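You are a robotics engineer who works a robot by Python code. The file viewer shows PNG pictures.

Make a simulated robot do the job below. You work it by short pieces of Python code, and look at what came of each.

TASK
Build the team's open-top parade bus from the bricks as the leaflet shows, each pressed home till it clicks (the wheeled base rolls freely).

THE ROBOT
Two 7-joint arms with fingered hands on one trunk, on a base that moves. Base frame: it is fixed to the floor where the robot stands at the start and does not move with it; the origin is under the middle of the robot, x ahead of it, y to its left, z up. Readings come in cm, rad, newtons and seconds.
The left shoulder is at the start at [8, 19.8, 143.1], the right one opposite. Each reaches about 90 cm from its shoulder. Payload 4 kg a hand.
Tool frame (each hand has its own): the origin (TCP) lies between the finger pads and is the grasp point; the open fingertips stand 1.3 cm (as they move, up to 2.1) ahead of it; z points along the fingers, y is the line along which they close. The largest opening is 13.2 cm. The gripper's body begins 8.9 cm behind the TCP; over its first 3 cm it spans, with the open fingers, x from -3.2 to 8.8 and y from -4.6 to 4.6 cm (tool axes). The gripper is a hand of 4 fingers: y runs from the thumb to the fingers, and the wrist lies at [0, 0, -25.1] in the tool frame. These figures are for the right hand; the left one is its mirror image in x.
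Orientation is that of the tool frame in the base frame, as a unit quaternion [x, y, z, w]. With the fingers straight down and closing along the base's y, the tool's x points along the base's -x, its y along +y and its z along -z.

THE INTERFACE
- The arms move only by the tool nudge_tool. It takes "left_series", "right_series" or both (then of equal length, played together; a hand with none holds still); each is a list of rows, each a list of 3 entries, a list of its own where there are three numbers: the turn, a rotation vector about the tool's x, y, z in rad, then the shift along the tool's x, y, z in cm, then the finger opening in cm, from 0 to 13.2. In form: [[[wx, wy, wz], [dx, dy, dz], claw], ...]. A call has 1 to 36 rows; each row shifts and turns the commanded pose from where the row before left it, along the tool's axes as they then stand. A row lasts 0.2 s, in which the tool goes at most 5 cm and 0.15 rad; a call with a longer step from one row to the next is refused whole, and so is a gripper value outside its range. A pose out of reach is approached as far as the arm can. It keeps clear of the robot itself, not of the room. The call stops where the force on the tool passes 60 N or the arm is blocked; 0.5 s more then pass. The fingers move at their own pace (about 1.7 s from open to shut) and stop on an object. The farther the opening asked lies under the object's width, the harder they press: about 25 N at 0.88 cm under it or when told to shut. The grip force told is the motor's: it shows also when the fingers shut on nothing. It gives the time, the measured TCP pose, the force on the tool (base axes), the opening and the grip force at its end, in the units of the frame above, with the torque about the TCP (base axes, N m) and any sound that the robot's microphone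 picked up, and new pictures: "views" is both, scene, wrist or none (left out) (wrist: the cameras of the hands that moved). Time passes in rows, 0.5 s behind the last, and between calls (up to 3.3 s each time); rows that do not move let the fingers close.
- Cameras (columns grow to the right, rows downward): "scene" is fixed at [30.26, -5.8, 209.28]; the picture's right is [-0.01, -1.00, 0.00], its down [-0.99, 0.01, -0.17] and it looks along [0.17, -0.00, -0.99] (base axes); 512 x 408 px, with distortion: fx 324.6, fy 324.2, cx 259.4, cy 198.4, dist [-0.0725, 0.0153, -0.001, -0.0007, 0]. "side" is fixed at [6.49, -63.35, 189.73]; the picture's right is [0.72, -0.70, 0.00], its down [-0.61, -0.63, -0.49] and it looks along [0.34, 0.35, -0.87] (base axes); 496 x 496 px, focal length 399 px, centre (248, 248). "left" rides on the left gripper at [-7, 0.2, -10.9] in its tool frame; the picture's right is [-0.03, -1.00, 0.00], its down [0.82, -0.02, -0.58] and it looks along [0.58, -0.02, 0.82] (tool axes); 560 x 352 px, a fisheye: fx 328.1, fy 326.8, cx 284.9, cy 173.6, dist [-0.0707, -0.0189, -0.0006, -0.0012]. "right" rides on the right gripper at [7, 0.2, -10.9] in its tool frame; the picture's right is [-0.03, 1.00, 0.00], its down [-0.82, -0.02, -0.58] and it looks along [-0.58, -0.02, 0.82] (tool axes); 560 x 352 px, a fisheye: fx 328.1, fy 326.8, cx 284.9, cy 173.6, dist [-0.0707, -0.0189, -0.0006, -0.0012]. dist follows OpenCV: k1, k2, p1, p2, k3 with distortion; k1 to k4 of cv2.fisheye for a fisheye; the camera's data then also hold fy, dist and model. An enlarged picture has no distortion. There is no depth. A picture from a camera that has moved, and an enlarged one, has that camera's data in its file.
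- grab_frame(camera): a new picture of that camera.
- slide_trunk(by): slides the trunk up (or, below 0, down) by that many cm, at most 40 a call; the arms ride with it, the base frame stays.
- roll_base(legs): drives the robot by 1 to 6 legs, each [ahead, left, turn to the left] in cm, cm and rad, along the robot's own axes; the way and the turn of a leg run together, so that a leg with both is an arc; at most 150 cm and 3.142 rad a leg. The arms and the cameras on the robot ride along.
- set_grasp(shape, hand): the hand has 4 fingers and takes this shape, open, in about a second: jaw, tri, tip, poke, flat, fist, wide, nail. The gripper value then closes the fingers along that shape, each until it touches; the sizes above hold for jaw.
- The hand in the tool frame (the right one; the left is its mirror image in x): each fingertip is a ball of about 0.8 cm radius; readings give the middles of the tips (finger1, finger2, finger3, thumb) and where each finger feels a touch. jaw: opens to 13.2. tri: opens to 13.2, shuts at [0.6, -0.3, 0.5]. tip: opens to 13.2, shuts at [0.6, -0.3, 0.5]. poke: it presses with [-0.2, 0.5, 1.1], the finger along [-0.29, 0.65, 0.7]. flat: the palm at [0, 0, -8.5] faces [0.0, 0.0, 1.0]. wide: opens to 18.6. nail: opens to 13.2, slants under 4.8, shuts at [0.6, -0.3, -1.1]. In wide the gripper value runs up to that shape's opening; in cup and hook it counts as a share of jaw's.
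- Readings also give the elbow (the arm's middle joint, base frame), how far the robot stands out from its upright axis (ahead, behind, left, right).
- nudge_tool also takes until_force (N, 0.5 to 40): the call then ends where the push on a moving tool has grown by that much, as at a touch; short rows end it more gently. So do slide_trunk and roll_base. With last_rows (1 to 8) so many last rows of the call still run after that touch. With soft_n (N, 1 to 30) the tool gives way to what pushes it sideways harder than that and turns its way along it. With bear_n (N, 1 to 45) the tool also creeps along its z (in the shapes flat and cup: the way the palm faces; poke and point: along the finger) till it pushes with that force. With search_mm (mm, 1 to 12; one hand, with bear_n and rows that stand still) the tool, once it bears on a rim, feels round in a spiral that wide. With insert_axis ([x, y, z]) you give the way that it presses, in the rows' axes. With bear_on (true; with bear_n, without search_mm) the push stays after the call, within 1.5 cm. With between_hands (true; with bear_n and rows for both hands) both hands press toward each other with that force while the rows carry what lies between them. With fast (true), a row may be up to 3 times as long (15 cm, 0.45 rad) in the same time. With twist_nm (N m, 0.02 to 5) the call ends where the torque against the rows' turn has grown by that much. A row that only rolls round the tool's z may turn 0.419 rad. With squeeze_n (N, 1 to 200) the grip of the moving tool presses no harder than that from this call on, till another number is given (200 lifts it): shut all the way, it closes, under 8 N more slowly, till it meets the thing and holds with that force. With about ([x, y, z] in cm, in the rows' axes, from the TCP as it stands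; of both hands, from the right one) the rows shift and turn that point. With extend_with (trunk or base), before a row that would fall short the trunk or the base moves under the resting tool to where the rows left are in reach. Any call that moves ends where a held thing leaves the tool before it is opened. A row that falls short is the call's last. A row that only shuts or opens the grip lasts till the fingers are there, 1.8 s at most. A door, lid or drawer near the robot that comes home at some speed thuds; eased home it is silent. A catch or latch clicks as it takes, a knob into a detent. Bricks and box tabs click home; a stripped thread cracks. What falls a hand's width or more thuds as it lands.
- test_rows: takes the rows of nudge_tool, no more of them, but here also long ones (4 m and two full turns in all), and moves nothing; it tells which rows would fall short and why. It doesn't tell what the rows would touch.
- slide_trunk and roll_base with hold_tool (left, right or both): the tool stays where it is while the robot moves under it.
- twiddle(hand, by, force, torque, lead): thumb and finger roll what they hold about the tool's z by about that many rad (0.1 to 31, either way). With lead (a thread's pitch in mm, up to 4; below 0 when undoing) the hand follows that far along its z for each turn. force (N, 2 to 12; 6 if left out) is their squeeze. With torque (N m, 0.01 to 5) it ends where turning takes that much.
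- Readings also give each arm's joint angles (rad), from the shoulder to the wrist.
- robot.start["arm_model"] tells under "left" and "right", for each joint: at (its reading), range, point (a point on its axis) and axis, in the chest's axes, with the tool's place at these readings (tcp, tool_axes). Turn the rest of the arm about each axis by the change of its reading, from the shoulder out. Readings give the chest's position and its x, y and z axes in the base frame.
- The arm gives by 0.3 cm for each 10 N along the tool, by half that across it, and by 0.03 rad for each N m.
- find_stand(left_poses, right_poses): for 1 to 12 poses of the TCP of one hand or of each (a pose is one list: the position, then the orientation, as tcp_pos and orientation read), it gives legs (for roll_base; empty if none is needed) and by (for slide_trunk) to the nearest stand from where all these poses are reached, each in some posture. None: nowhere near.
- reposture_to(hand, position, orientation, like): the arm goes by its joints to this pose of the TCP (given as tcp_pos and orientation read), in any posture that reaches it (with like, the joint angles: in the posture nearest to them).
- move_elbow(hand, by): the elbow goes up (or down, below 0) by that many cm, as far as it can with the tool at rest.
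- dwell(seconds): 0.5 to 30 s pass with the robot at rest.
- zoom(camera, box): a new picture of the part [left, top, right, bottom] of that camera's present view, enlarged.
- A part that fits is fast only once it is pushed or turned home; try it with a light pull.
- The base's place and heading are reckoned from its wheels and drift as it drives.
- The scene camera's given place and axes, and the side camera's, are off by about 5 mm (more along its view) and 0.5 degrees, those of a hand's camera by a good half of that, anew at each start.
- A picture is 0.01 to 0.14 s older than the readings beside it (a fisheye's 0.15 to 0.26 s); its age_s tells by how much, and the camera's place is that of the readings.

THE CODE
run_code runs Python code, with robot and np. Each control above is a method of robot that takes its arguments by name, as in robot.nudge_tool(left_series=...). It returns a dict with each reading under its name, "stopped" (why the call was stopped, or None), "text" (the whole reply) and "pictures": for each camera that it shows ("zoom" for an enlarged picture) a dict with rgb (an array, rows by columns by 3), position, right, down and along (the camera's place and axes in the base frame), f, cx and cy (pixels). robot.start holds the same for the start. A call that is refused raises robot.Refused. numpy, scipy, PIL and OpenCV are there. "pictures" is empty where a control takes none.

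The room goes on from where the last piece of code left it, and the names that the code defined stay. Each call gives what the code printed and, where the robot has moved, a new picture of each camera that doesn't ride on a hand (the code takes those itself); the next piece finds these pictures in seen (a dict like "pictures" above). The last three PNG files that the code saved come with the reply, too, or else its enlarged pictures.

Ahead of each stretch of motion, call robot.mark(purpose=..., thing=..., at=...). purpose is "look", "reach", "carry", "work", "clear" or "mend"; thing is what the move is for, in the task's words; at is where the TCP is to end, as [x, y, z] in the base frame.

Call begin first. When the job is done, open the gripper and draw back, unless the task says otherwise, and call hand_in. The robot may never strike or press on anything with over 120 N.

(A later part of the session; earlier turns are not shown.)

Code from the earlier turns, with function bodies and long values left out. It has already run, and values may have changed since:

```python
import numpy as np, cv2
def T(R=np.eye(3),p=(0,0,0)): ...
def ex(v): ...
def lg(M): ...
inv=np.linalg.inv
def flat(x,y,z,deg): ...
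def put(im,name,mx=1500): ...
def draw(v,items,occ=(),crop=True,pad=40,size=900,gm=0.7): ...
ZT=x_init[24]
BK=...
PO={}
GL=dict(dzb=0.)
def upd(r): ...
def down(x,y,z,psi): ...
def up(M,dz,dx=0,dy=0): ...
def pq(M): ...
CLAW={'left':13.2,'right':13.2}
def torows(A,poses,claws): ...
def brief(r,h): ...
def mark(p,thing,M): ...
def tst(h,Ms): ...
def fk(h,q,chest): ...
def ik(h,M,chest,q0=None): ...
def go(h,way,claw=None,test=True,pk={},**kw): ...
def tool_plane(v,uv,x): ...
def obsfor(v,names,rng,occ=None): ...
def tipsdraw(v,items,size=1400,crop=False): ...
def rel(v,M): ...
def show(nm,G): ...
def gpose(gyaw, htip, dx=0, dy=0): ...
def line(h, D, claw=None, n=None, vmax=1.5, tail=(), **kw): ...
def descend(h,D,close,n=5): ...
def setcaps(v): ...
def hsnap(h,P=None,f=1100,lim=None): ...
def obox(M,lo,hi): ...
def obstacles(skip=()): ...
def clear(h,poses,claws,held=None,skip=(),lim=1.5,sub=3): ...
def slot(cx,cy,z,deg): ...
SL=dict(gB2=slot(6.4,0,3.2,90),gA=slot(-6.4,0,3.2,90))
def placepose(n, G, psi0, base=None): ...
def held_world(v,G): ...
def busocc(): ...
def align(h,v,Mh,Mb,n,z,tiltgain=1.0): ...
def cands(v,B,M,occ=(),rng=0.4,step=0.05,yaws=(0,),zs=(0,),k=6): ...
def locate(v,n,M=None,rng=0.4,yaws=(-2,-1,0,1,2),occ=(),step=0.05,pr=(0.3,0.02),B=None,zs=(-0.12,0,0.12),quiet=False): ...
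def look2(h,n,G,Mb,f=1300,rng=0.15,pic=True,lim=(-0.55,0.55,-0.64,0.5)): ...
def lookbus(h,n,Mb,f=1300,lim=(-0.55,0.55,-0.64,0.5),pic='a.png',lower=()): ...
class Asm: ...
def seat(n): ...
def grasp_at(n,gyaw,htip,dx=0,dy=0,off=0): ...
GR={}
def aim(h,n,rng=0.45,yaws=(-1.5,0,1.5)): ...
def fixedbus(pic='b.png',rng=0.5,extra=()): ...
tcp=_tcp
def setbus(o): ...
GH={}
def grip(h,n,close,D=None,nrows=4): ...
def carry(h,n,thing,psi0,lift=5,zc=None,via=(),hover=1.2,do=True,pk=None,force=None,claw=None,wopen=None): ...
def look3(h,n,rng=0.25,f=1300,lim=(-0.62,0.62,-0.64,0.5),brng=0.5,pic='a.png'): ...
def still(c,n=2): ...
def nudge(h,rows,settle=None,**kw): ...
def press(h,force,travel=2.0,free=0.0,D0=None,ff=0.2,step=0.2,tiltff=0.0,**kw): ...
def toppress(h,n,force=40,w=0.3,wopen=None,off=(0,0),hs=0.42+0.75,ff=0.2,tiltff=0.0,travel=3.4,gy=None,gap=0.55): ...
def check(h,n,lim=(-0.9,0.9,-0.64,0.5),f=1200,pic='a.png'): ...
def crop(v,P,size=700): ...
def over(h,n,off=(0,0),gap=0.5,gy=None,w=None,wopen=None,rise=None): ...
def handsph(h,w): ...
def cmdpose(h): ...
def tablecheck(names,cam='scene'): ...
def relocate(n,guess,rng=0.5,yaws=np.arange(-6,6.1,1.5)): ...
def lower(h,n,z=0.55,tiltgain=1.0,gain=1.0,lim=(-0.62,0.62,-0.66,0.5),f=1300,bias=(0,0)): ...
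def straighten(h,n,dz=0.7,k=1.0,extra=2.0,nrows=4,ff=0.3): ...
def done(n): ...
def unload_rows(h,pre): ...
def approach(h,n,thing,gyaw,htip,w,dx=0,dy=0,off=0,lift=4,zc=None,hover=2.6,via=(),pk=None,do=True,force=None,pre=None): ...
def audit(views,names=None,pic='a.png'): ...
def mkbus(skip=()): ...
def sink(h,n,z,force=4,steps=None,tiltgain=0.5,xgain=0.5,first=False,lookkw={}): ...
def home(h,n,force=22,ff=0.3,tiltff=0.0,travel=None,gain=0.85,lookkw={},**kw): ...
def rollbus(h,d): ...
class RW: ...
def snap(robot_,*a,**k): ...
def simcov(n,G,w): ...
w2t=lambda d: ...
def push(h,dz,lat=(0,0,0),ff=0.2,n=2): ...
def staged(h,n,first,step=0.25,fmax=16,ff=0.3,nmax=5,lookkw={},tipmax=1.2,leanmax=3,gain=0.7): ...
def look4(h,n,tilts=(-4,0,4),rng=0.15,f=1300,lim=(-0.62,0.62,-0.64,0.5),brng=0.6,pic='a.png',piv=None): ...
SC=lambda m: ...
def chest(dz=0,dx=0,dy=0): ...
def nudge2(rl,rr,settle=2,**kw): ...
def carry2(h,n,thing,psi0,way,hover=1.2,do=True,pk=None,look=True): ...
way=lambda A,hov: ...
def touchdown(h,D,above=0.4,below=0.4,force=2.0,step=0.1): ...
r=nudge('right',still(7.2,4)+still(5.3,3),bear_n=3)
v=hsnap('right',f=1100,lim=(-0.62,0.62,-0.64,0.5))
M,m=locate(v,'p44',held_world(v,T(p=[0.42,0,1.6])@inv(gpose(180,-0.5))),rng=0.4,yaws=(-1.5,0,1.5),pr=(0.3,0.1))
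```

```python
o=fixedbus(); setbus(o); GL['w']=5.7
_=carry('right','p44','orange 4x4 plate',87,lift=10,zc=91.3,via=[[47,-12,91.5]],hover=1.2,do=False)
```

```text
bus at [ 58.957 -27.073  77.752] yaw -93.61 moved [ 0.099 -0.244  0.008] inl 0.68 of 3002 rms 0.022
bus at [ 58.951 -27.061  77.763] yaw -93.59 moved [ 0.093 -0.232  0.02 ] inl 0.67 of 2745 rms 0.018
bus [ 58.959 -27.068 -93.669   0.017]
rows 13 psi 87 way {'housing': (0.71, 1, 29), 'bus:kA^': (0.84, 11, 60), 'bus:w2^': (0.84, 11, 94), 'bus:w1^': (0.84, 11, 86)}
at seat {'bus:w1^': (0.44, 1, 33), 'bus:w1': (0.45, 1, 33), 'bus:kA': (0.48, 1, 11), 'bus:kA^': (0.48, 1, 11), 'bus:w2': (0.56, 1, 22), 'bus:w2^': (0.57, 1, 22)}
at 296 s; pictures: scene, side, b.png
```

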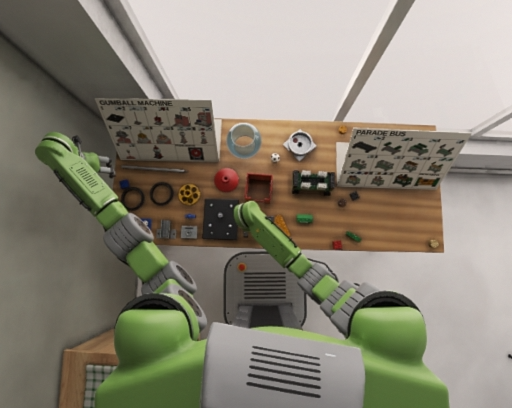

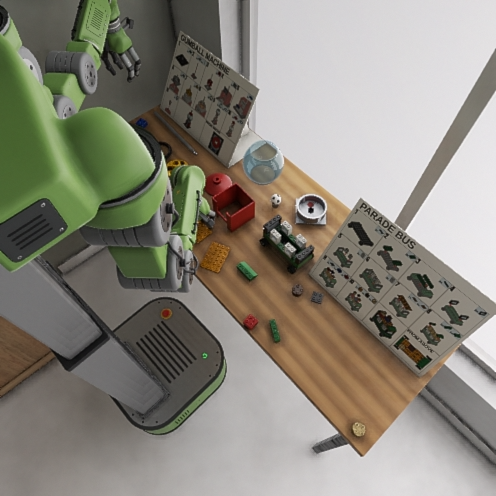

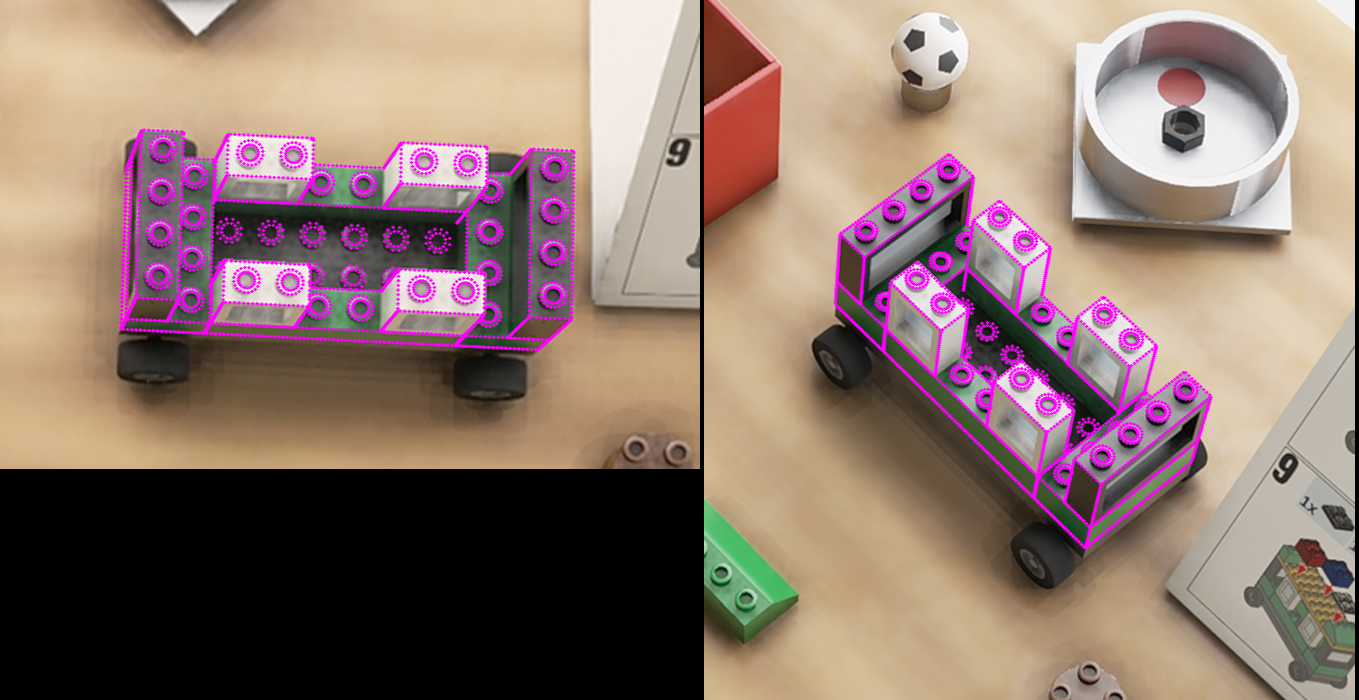

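```python
r=nudge('right',still(4.85,1),settle=1); print(r['right_fingertips'])
v=hsnap('right',f=1100,lim=(-0.62,0.62,-0.64,0.5)); M,m=locate(v,'p44',held_world(v,GH['p44']),rng=0.2,yaws=(-1,0,1),pr=(0.3,0.1)); GH['p44']=rel(v,M); show('held',GH['p44'])
assert GH['p44'][2,3]<1.85 and r['right_gripper_width']>5.0
_=carry('right','p44','orange 4x4 plate',87,lift=10.5,zc=91.8,via=[[47,-12,92]],hover=1.2,pk=dict(v=3.4))
```

```text
t 296.3 right [43.26 -1.93 79.55] psi 90.97 tilt [0.16 0.  ] F [-0.8, -0.7, 4.9] Tq [0.0, 0.06, -0.03] w 5.64 g 4.6  
    left_mean force: [0.25, 0.26, -0.14] | right_mean force: [-0.7, -0.53, 5.45] | right_touch: [[1.82, 3.18, 0.94], [-1.81, 3.07, 0.89], [-1.92, -3.2, 0.89], [1.78, -3.13, 0.85]] | right joints allow a turn about the tool's z of: [2.793, -3.142]
[[1.85, 3.62, 0.54], [-1.78, 3.6, 0.51], [-1.81, -3.73, 0.44], [1.8, -3.6, 0.48]]
p44 at [43.298 -2.33  77.843] yaw -89.90 moved [ 0.025 -0.015 -0.077] inl 0.77 of 521 rms 0.007
held [0.411 0.024 1.766] yaw 179.07 tilt [-0.2   0.24]
rows 15 psi 87 way {'housing': (0.79, 0, 29), 'bus:kA^': (0.84, 13, 58), 'bus:w2^': (0.84, 13, 94), 'bus:w1^': (0.84, 13, 86)}
at seat {'bus:w1^': (0.49, 1, 33), 'bus:kA^': (0.52, 1, 0), 'bus:w1': (0.53, 1, 33), 'bus:kA': (0.55, 1, 11), 'bus:w2^': (0.58, 1, 22), 'bus:w2': (0.6, 1, 22)}
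t 297.4 right [43.34 -1.94 81.24] psi 90.97 tilt [0.16 0.  ] F [-0.5, 0.0, 0.3] Tq [0.03, 0.02, -0.01] w 4.73 g 0.1 STOP stopped in row 4 (right hand): the held thing left the tool; the commanded pose is now the measured one
    right joints allow a turn about the tool's z of: [2.793, -3.142] | stopped in row 4 (right hand): the held thing left the tool; the commanded pose is now the measured one
[[1.78, 3.21, 0.48], [-1.86, 3.24, 0.47], [-1.76, -3.21, 0.46], [1.78, -3.17, 0.51]]
p44 at [43.563 -2.293 79.331] yaw -88.78 moved [ 0.179 -0.052 -0.187] inl 0.30 of 469 rms 0.011
bus NOT SEEN
held [ 0.466 -0.154  1.953] yaw -179.86 tilt [1.24 3.66]
>>> in slot frame [-18.939 -16.95   -7.373] [1.24 3.57 4.85]  bus tilt [0. 0.]
at 297 s; pictures: scene, side, a.png
```

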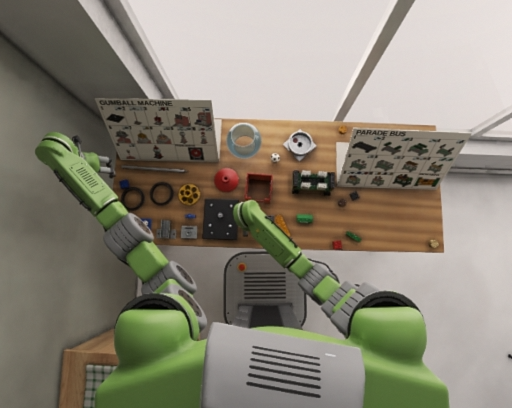

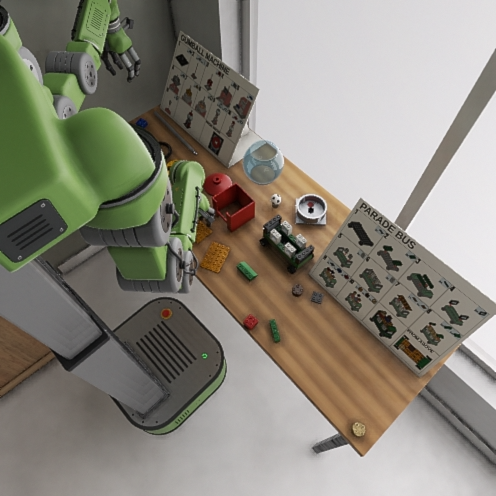

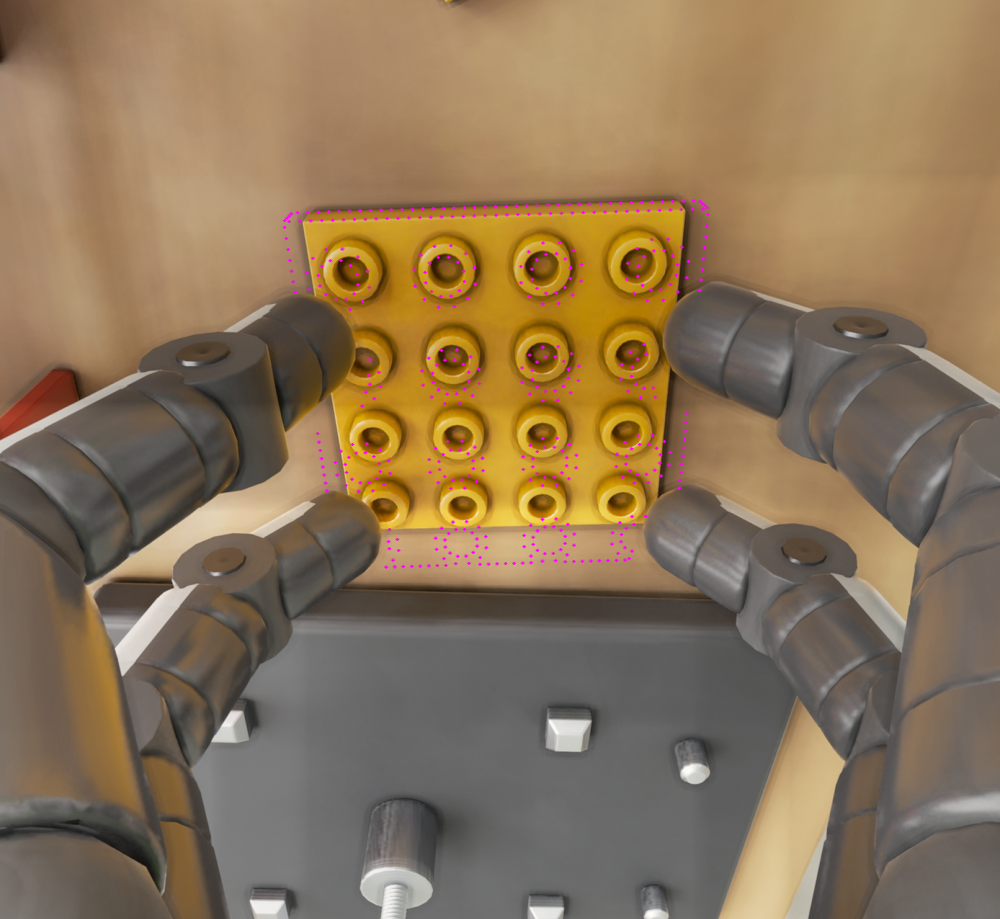

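```python
v=hsnap('right',f=1100); M,m=locate(v,'p44',PO['p44'],rng=0.45,yaws=(-1.5,0,1.5)); G=rel(v,M); show('plate',G)
GR['p44']=gpose(180,0.8,-0.55,-0.15); D=G@GR['p44']; print(lg(D))
mark('mend','orange 4x4 plate',tcp('right')@D)
r=nudge('right',still(7.2,1),settle=0)
r=touchdown('right',D,above=0.4,below=0.5,force=4.5,step=0.1)
r=upd(robot.dwell(seconds=0.5)); brief(r,'right')
D2=aim('right','p44',rng=0.3,yaws=(0,))
```

```text
p44 at [43.609 -1.959 77.787] yaw -88.53 moved [-0.001  0.312  0.044] inl 0.77 of 513 rms 0.008
plate [ 0.128 -0.202  3.495] yaw -179.61 tilt [0.05 0.41]
[-0.411 -0.047  2.191  0.001 -0.007 -0.007]
t 298.4 right [43.3  -1.99 81.24] psi 90.97 tilt [0.16 0.  ] F [-0.4, -0.5, 0.2] Tq [0.02, 0.02, -0.01] w 7.11 g 0.0  
    left_mean force: [0.16, -0.01, 0.2] | right_mean force: [0.02, -0.05, -0.11] | right joints allow a turn about the tool's z of: [2.793, -3.142]
t 300.6 right [43.32 -1.59 79.33] psi 91.62 tilt [ 0.   -0.16] F [-0.2, 0.0, 2.6] Tq [-0.02, 0.06, 0.03] w 7.16 g 0.1 STOP stopped in row 8 (right hand): the force on the tool changed by as much as was asked; the commanded pose now lies on the row's line, as far along as the tool got
    right_touch: [[1.97, 4.45, 1.38], -, -, -] | right joints allow a turn about the tool's z of: [2.793, -3.142] | stopped in row 8 (right hand): the force on the tool changed by as much as was asked; the commanded pose now lies on the row's line, as far along as the tool got
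stopped in row 8 (right hand): the force on the tool changed by as much as was asked; the commanded pose now lies on the row's line, as far along as the tool got [[1.83, 4.29, 0.49], [-1.8, 4.39, 0.47], [-1.8, -4.39, 0.52], [1.78, -4.48, 0.53]]
t 301.1 right [43.32 -1.59 79.33] psi 91.62 tilt [ 0.   -0.16] F [0.7, 0.4, 2.4] Tq [-0.01, 0.09, -0.01] w 7.18 g 0.1  
    left_mean force: [0.17, -0.06, -0.24] | right_mean force: [-0.35, -0.19, 2.46] | right_touch: [[1.98, 4.51, 1.46], -, [-1.62, -4.66, 1.58], -]
p44 at [43.355 -2.397 77.821] yaw -88.59 moved [-0.255 -0.126  0.077] inl 0.79 of 577 rms 0.007
brick [0.727 0.03  1.672] yaw 179.96 tilt [ 0.02 -0.24]
to go [0.172 0.181 0.375 0.    0.004 0.001]
at 301 s; pictures: scene, side, a.png
```

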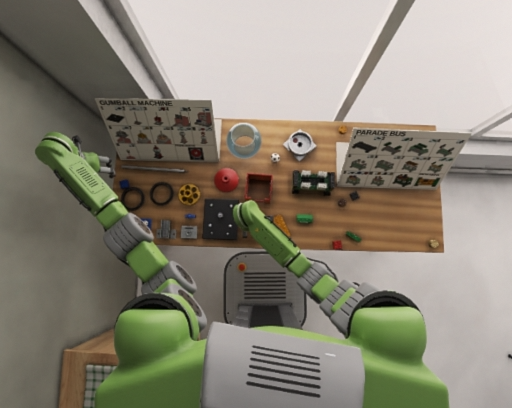

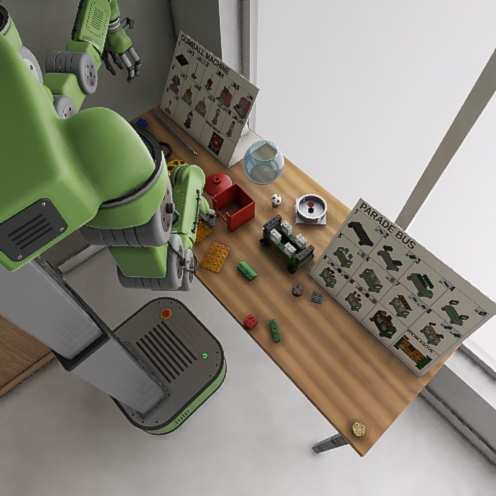

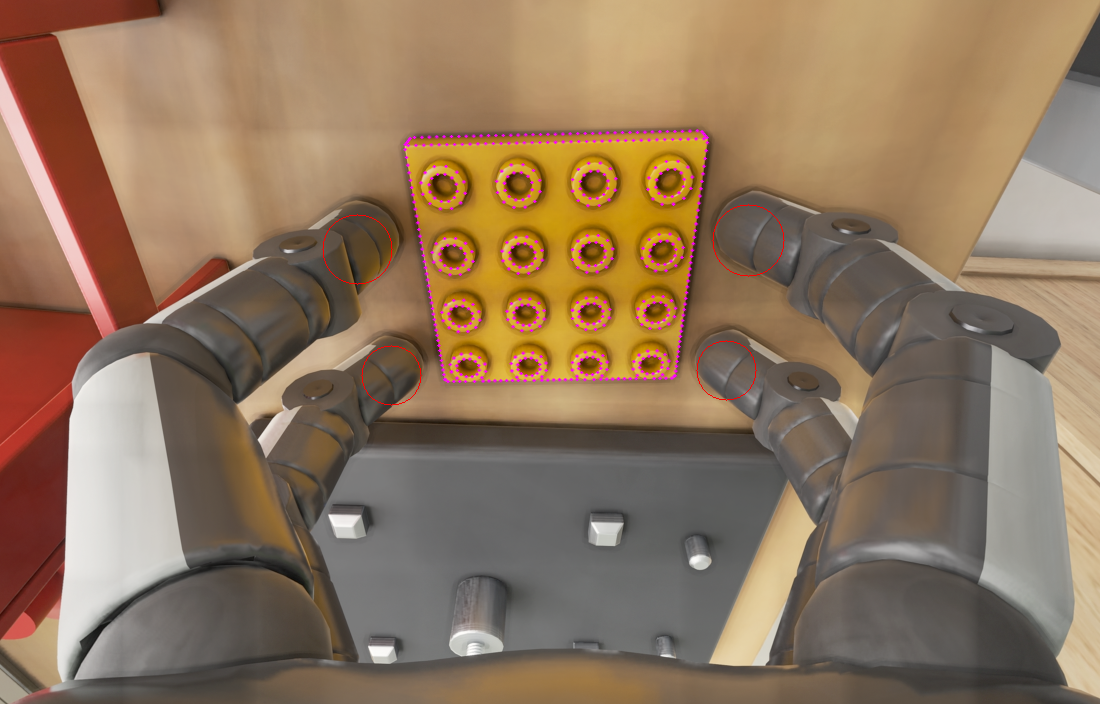

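```python
r=nudge('right',still(7.2,5),bear_n=8,bear_on=True); print(r['right_fingertips'])
D2=aim('right','p44',rng=0.2,yaws=(0,))
```

```text
t 302.2 right [43.33 -1.55 79.3 ] psi 91.62 tilt [-0.08 -0.24] F [0.2, -1.6, 7.5] Tq [-0.04, 0.12, 0.02] w 7.18 g 0.1  
    left_mean force: [-0.09, 0.32, 0.1] | right_mean force: [0.24, -1.46, 6.9] | right_touch: [[1.95, 4.63, 1.43], [-1.75, 4.59, 1.44], [-1.78, -4.56, 1.38], -] | right joints allow a turn about the tool's z of: [2.793, -3.142]
[[1.83, 4.29, 0.49], [-1.8, 4.39, 0.47], [-1.8, -4.39, 0.52], [1.78, -4.48, 0.53]]
p44 at [43.373 -2.391 77.823] yaw -88.60 moved [-0.237 -0.12   0.08 ] inl 0.79 of 577 rms 0.007
brick [0.771 0.019 1.644] yaw 179.94 tilt [ 0.06 -0.3 ]
to go [0.214 0.17  0.347 0.001 0.005 0.001]
at 302 s; pictures: scene, side, a.png
```

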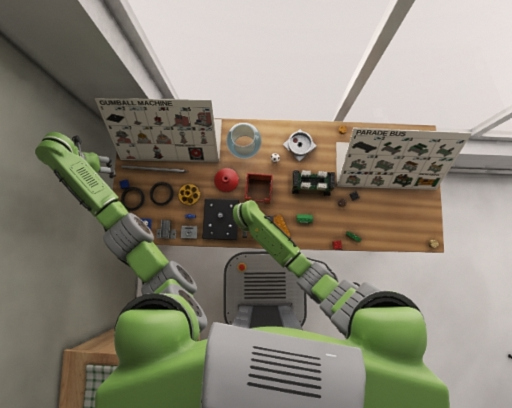

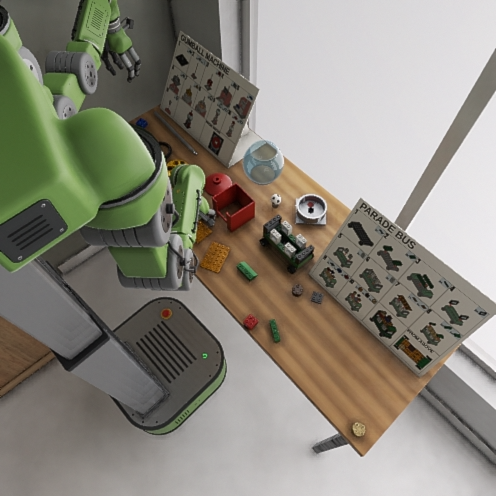

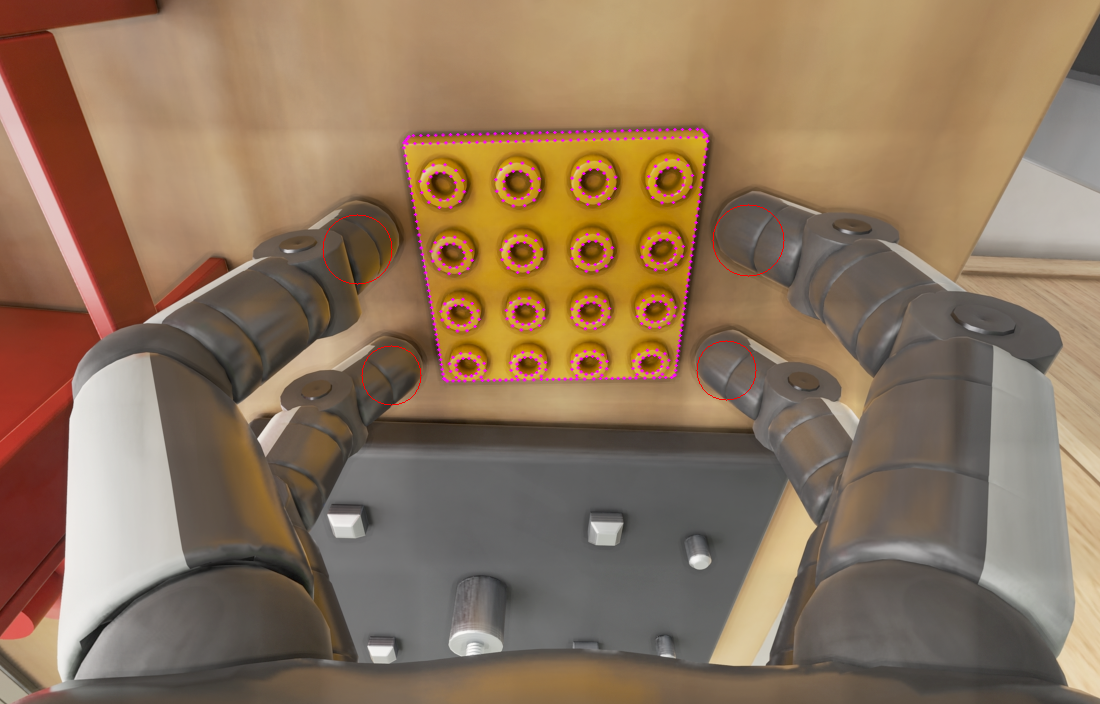

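```python
r=nudge('right',still(0.0,1)+still(0.0,3),bear_n=4,squeeze_n=4); print(r['right_fingertips'])
def heldfit(h,n,G0=None,rng=0.3,yaws=(-1.5,0,1.5),f=1100,size=1000):
    v=hsnap(h,f=f,lim=(-0.62,0.62,-0.64,0.5)); M,m=locate(v,n,held_world(v,GH[n] if G0 is None else G0),rng=rng,yaws=yaws,pr=(0.3,0.1)); GH[n]=rel(v,M); show('held',GH[n])
    put(draw(v,[(BK[n],M)],crop=False,size=size),'a.png'); return v,M
_=heldfit('right','p44',T(p=[0.75,0,1.64])@inv(gpose(180,-0.5)))
```

```text
t 304.2 right [43.34 -1.55 79.45] psi 91.62 tilt [ 0.08 -0.24] F [0.3, -1.0, 4.9] Tq [0.0, -0.01, -0.01] w 5.68 g 4.1  
    left_mean force: [0.21, -0.03, 0.17] | right_mean force: [-0.59, -0.32, 4.62] | right_touch: [[1.9, 3.39, 0.9], [-1.84, 3.29, 0.93], [-1.77, -2.99, 0.93], [1.75, -2.96, 0.8]] | right joints allow a turn about the tool's z of: [2.793, -3.142]
[[1.8, 3.94, 0.51], [-1.87, 3.76, 0.52], [-1.87, -3.47, 0.47], [1.97, -3.47, 0.47]]
p44 at [42.957 -2.271 77.728] yaw -89.53 moved [-0.193 -0.039 -0.043] inl 0.79 of 519 rms 0.007
held [0.784 0.194 1.683] yaw 179.04 tilt [-0.1  -0.13]
at 304 s; pictures: scene, side, a.png
```

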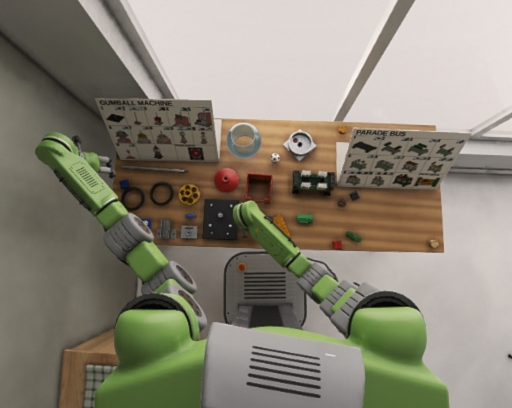

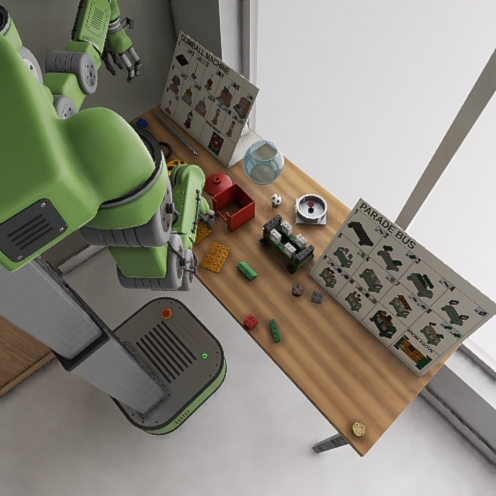

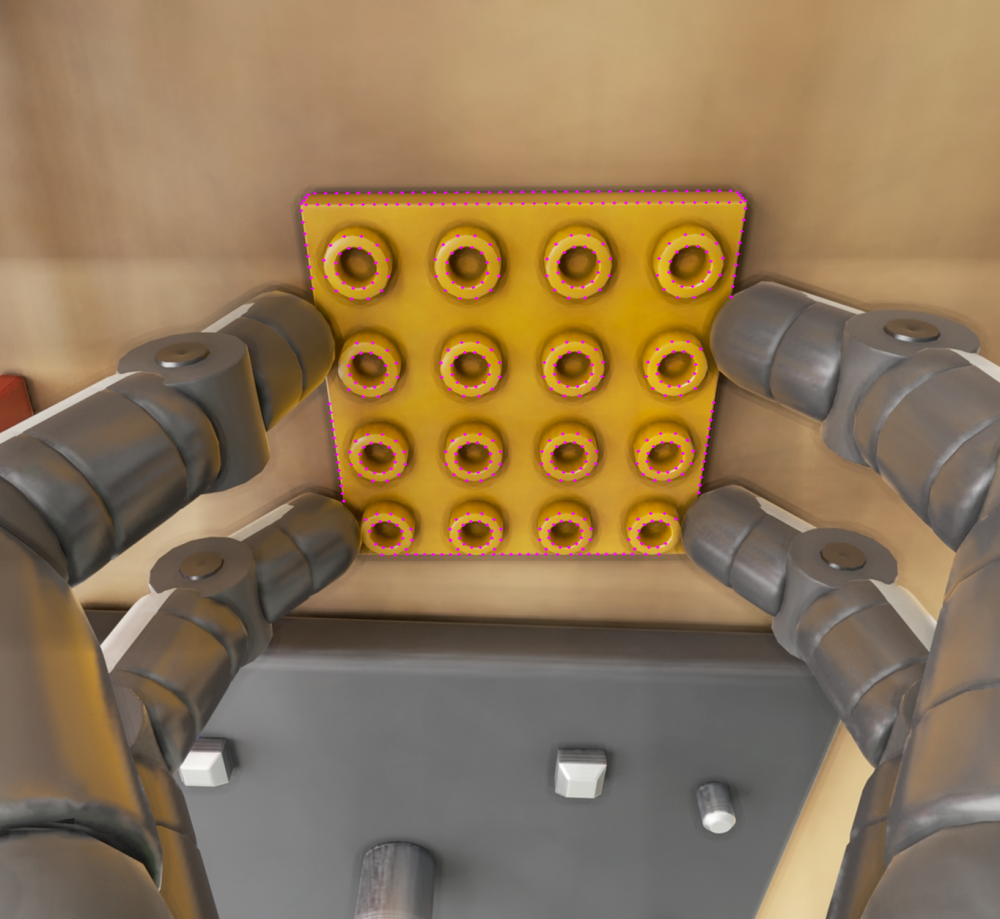

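```python
r=nudge('right',still(0.0,5),bear_n=11,bear_on=True); print(r['right_fingertips'])
_=heldfit('right','p44',rng=0.15,yaws=(0,))
```

```text
t 305.5 right [43.33 -1.47 79.43] psi 91.62 tilt [-0.08 -0.24] F [-1.1, -1.7, 8.7] Tq [-0.01, 0.09, 0.01] w 5.68 g 4.2  
    left_mean force: [0.13, -0.13, 0.06] | right_mean force: [-0.69, -1.92, 9.93] | right_touch: [[1.87, 3.63, 0.96], [-1.76, 3.39, 0.9], [-1.9, -3.1, 0.9], [1.79, -3.04, 0.74]] | right joints allow a turn about the tool's z of: [2.793, -3.142]
[[1.8, 3.94, 0.51], [-1.87, 3.76, 0.52], [-1.87, -3.47, 0.47], [1.97, -3.47, 0.47]]
p44 at [43.039 -2.311 77.775] yaw -89.45 moved [-0.011 -0.023  0.065] inl 0.78 of 518 rms 0.007
held [0.806 0.205 1.618] yaw 179.02 tilt [ 0.03 -0.16]
at 306 s; pictures: scene, side, a.png
```

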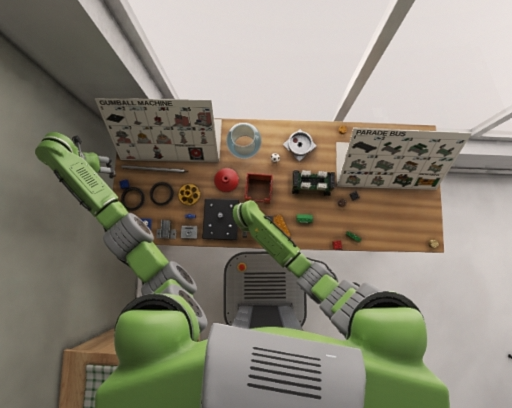

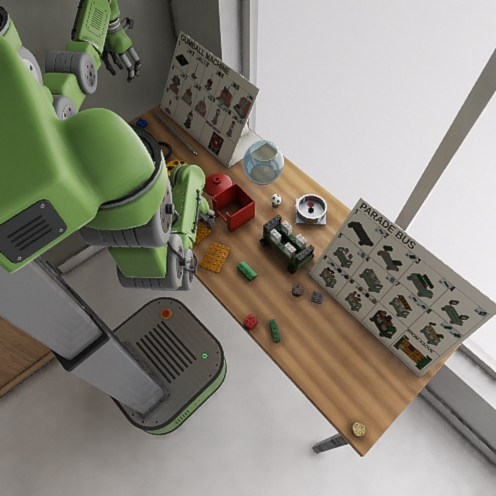

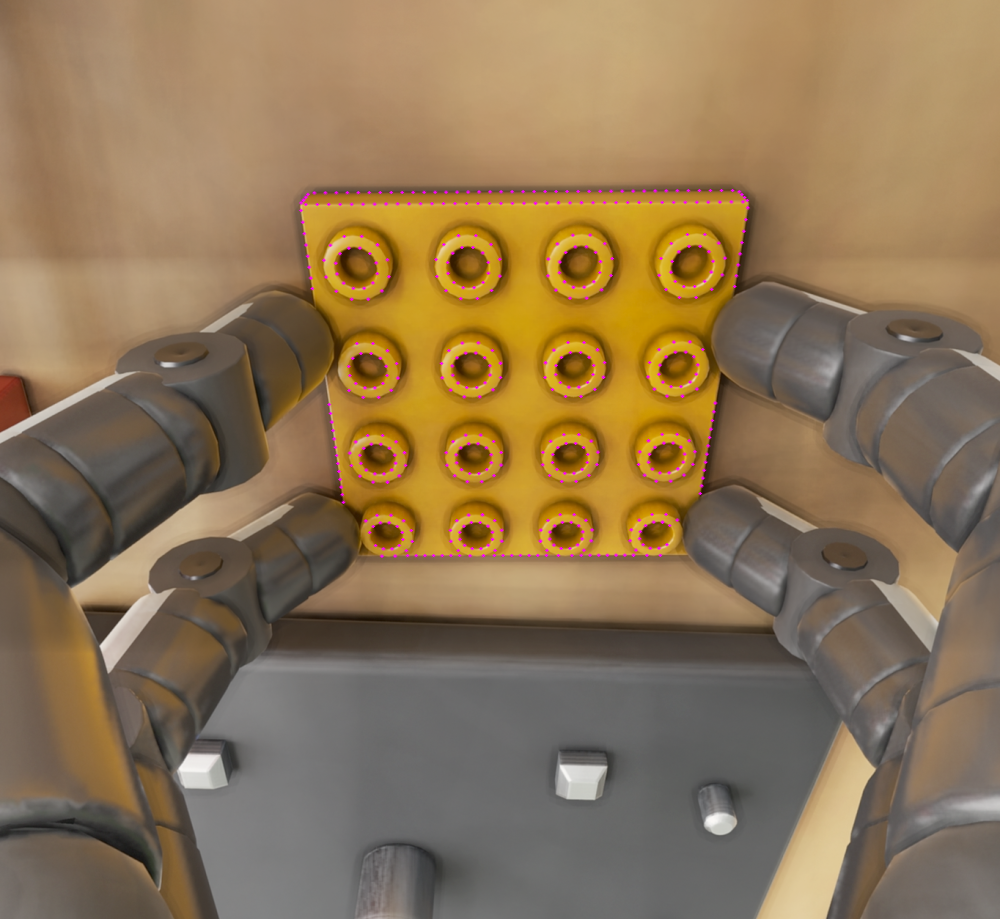

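```python
mark('carry','orange 4x4 plate',PO['base']@SL['p44'])
r=nudge('right',[[[0,0,0],[0,0,-d],0.0] for d in (0.15,0.15,0.2,0.2,0.3,0.4,0.4)],settle=2); print(r['right_fingertips'])
_=heldfit('right','p44',rng=0.2,yaws=(0,))
```

```text
t 307.5 right [43.34 -1.56 80.61] psi 91.46 tilt [ 0.08 -0.24] F [-0.3, 0.4, 0.1] Tq [0.03, 0.03, -0.04] w 3.38 g 3.9 STOP stopped in row 8 (right hand): the held thing left the tool; the commanded pose is now the measured one
    right joints allow a turn about the tool's z of: [2.793, -3.142] | stopped in row 8 (right hand): the held thing left the tool; the commanded pose is now the measured one
[[1.78, 2.35, 0.45], [-1.73, 2.22, 0.37], [-1.79, -2.1, 0.35], [1.9, -2.16, 0.45]]
p44 at [42.981 -2.524 79.04 ] yaw -88.34 moved [-0.054 -0.217  0.049] inl 0.35 of 410 rms 0.010
held [1.021 0.264 1.569] yaw -179.83 tilt [-4.31  2.46]
at 309 s; pictures: scene, side, a.png
```

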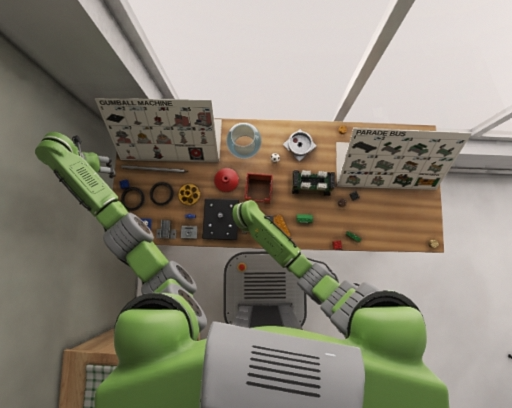

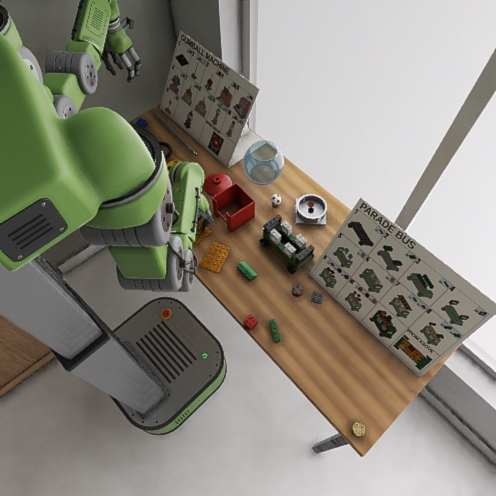

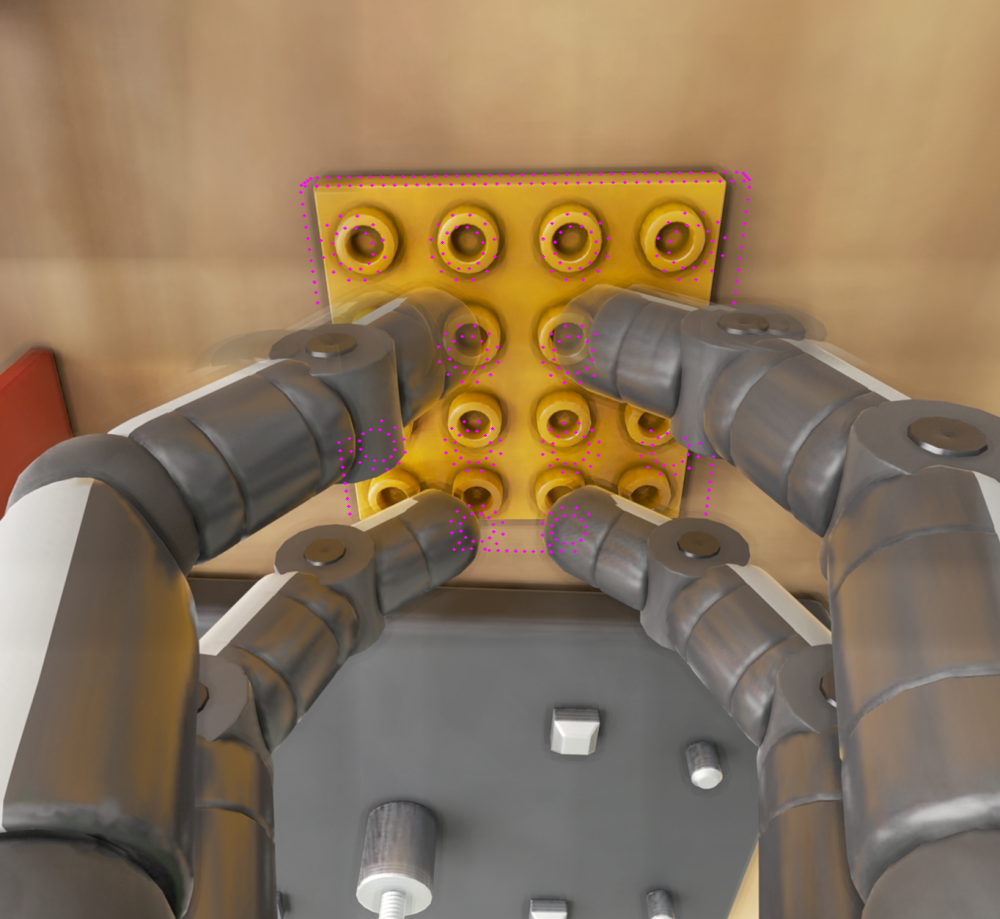

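```python
mark('mend','orange 4x4 plate',down(43.1,-1.9,80,91))
r=go('right',[down(41.7,-1.9,82.3,91)],claw=0.0,pk=dict(v=1.2),squeeze_n=200,settle=0)
r=upd(robot.set_grasp(shape='nail',hand='right')); CLAW['right']=13.2; brief(r,'right'); print(r['right_fingertips'])
v=hsnap('right',f=1000); M,m=locate(v,'p44',flat(43.0,-2.3,ZT,-89.4),rng=0.5,yaws=(-1.5,0,1.5)); G=rel(v,M); show('plate',G)
put(tipsdraw(v,[(BK['p44'],M)],size=1100),'a.png')
```

```text
t 309.9 right [41.72 -1.86 82.35] psi 90.97 tilt [ 0.08 -0.24] F [0.0, -0.2, 0.5] Tq [0.01, -0.02, -0.03] w 0.0 g 25.2  
    right joints allow a turn about the tool's z of: [2.793, -3.142]
t 310.8 right [41.75 -1.86 82.36] psi 90.97 tilt [ 0.08 -0.24] F [-0.5, -0.4, 0.1] Tq [0.0, -0.03, 0.03] w 12.47 g 0.1  
[[1.81, 7.07, 0.72], [-1.8, 6.95, 0.7], [-1.78, -6.47, 0.9], [1.99, -7.01, 0.72]]
p44 at [43.079 -2.271 77.782] yaw -89.32 moved [0.079 0.029 0.038] inl 0.77 of 584 rms 0.007
plate [ 0.478 -1.413  4.471] yaw 179.80 tilt [-0.09 -0.3 ]
at 311 s; pictures: scene, side, a.png
```

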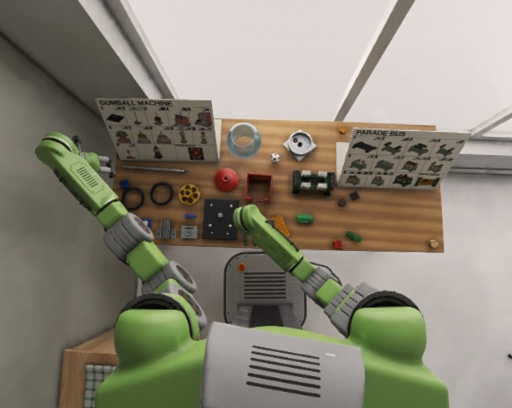

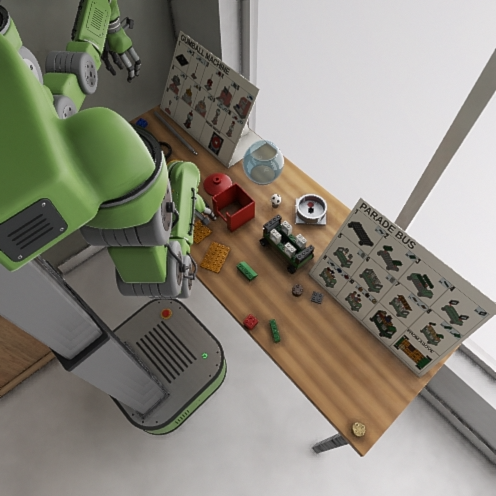

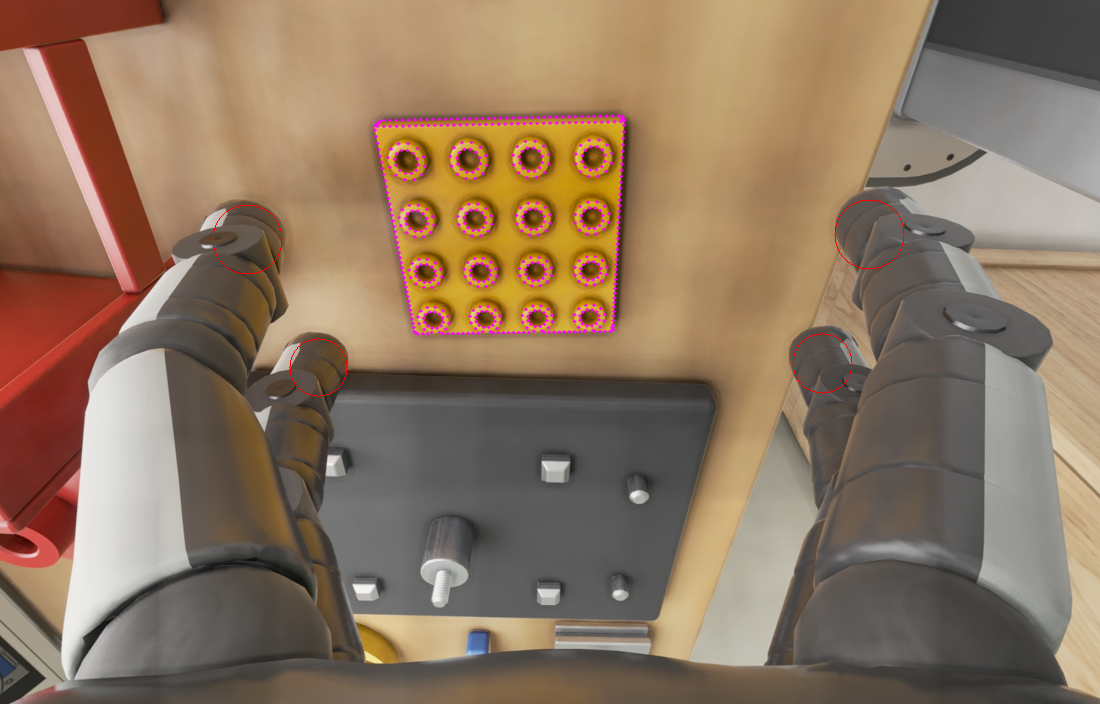

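```python
GR['p44']=gpose(180,2.1,-0.55,-0.15); D=G@GR['p44']; d=lg(D); print(d)
ps=[ex(d*u) for u in (0,0,0.15,0.5,0.85,1)]
r=nudge('right',torows(np.eye(4),ps,[7.0]*6),settle=2); print(r['right_fingertips'])
D2=aim('right','p44',rng=0.4,yaws=(0,)) if False else None
v=hsnap('right',f=1100); M,m=locate(v,'p44',flat(43.0,-2.3,ZT,-89.4),rng=0.4,yaws=(0,)); G=rel(v,M); show('plate',G)
put(tipsdraw(v,[(BK['p44'],M)],size=1100),'a.png')
```

```text
[-0.086 -1.269  1.873 -0.002  0.005  0.003]
t 314.1 right [43.   -1.74 80.33] psi 91.13 tilt [-0.    0.32] F [-0.3, 0.3, 0.7] Tq [0.03, 0.01, 0.01] w 6.98 g 0.1  
    left_mean force: [0.03, 0.2, 0.28] | right_mean force: [-0.3, 0.13, -0.05] | right joints allow a turn about the tool's z of: [2.793, -3.142]
[[1.71, 4.34, 0.43], [-1.69, 4.33, 0.4], [-1.81, -4.31, 0.44], [1.85, -4.27, 0.38]]
p44 at [43.052 -2.204 77.906] yaw -89.22 moved [0.052 0.096 0.163] inl 0.78 of 577 rms 0.007
plate [ 0.563 -0.212  2.591] yaw 179.80 tilt [0.07 0.35]
at 314 s; pictures: scene, side, a.png
```

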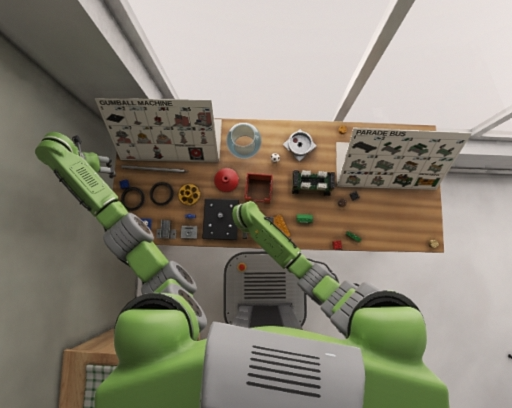

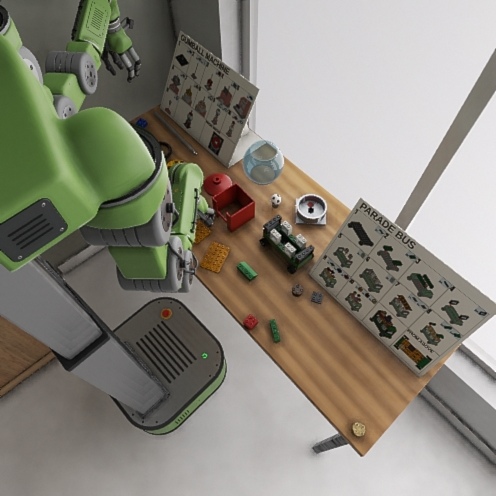

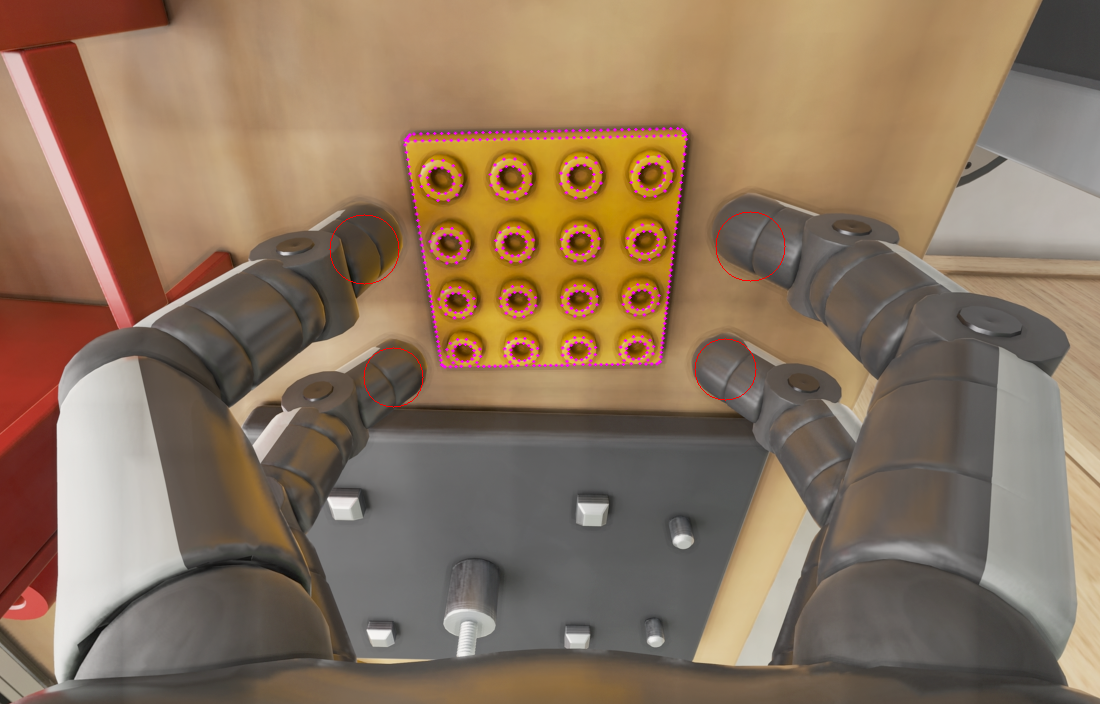

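```python
r=nudge('right',[[[0,0,0],[0,-0.1,0],6.1]],settle=2); print(r['right_fingertips'])
v=hsnap('right',f=1100); M,m=locate(v,'p44',flat(43.0,-2.3,ZT,-89.4),rng=0.4,yaws=(0,)); G=rel(v,M); show('plate',G)
put(tipsdraw(v,[(BK['p44'],M)],size=1100),'a.png')
```

```text
t 315.2 right [42.89 -1.77 80.6 ] psi 91.13 tilt [-0.    0.32] F [-0.2, 0.2, 0.3] Tq [0.0, -0.01, 0.01] w 6.39 g 11.8  
    left_mean force: [0.02, 0.12, 0.0] | right_mean force: [0.02, 0.19, -0.08] | right joints allow a turn about the tool's z of: [2.793, -3.142]
[[1.88, 3.17, -0.12], [-1.79, 3.23, -0.07], [-1.83, -3.22, -0.07], [1.88, -3.48, -0.13]]
p44 at [43.086 -2.322 77.793] yaw -89.19 moved [ 0.086 -0.022  0.049] inl 0.77 of 527 rms 0.007
plate [ 0.527 -0.125  2.609] yaw 179.79 tilt [0.03 0.35]
at 315 s; pictures: scene, side, a.png
```

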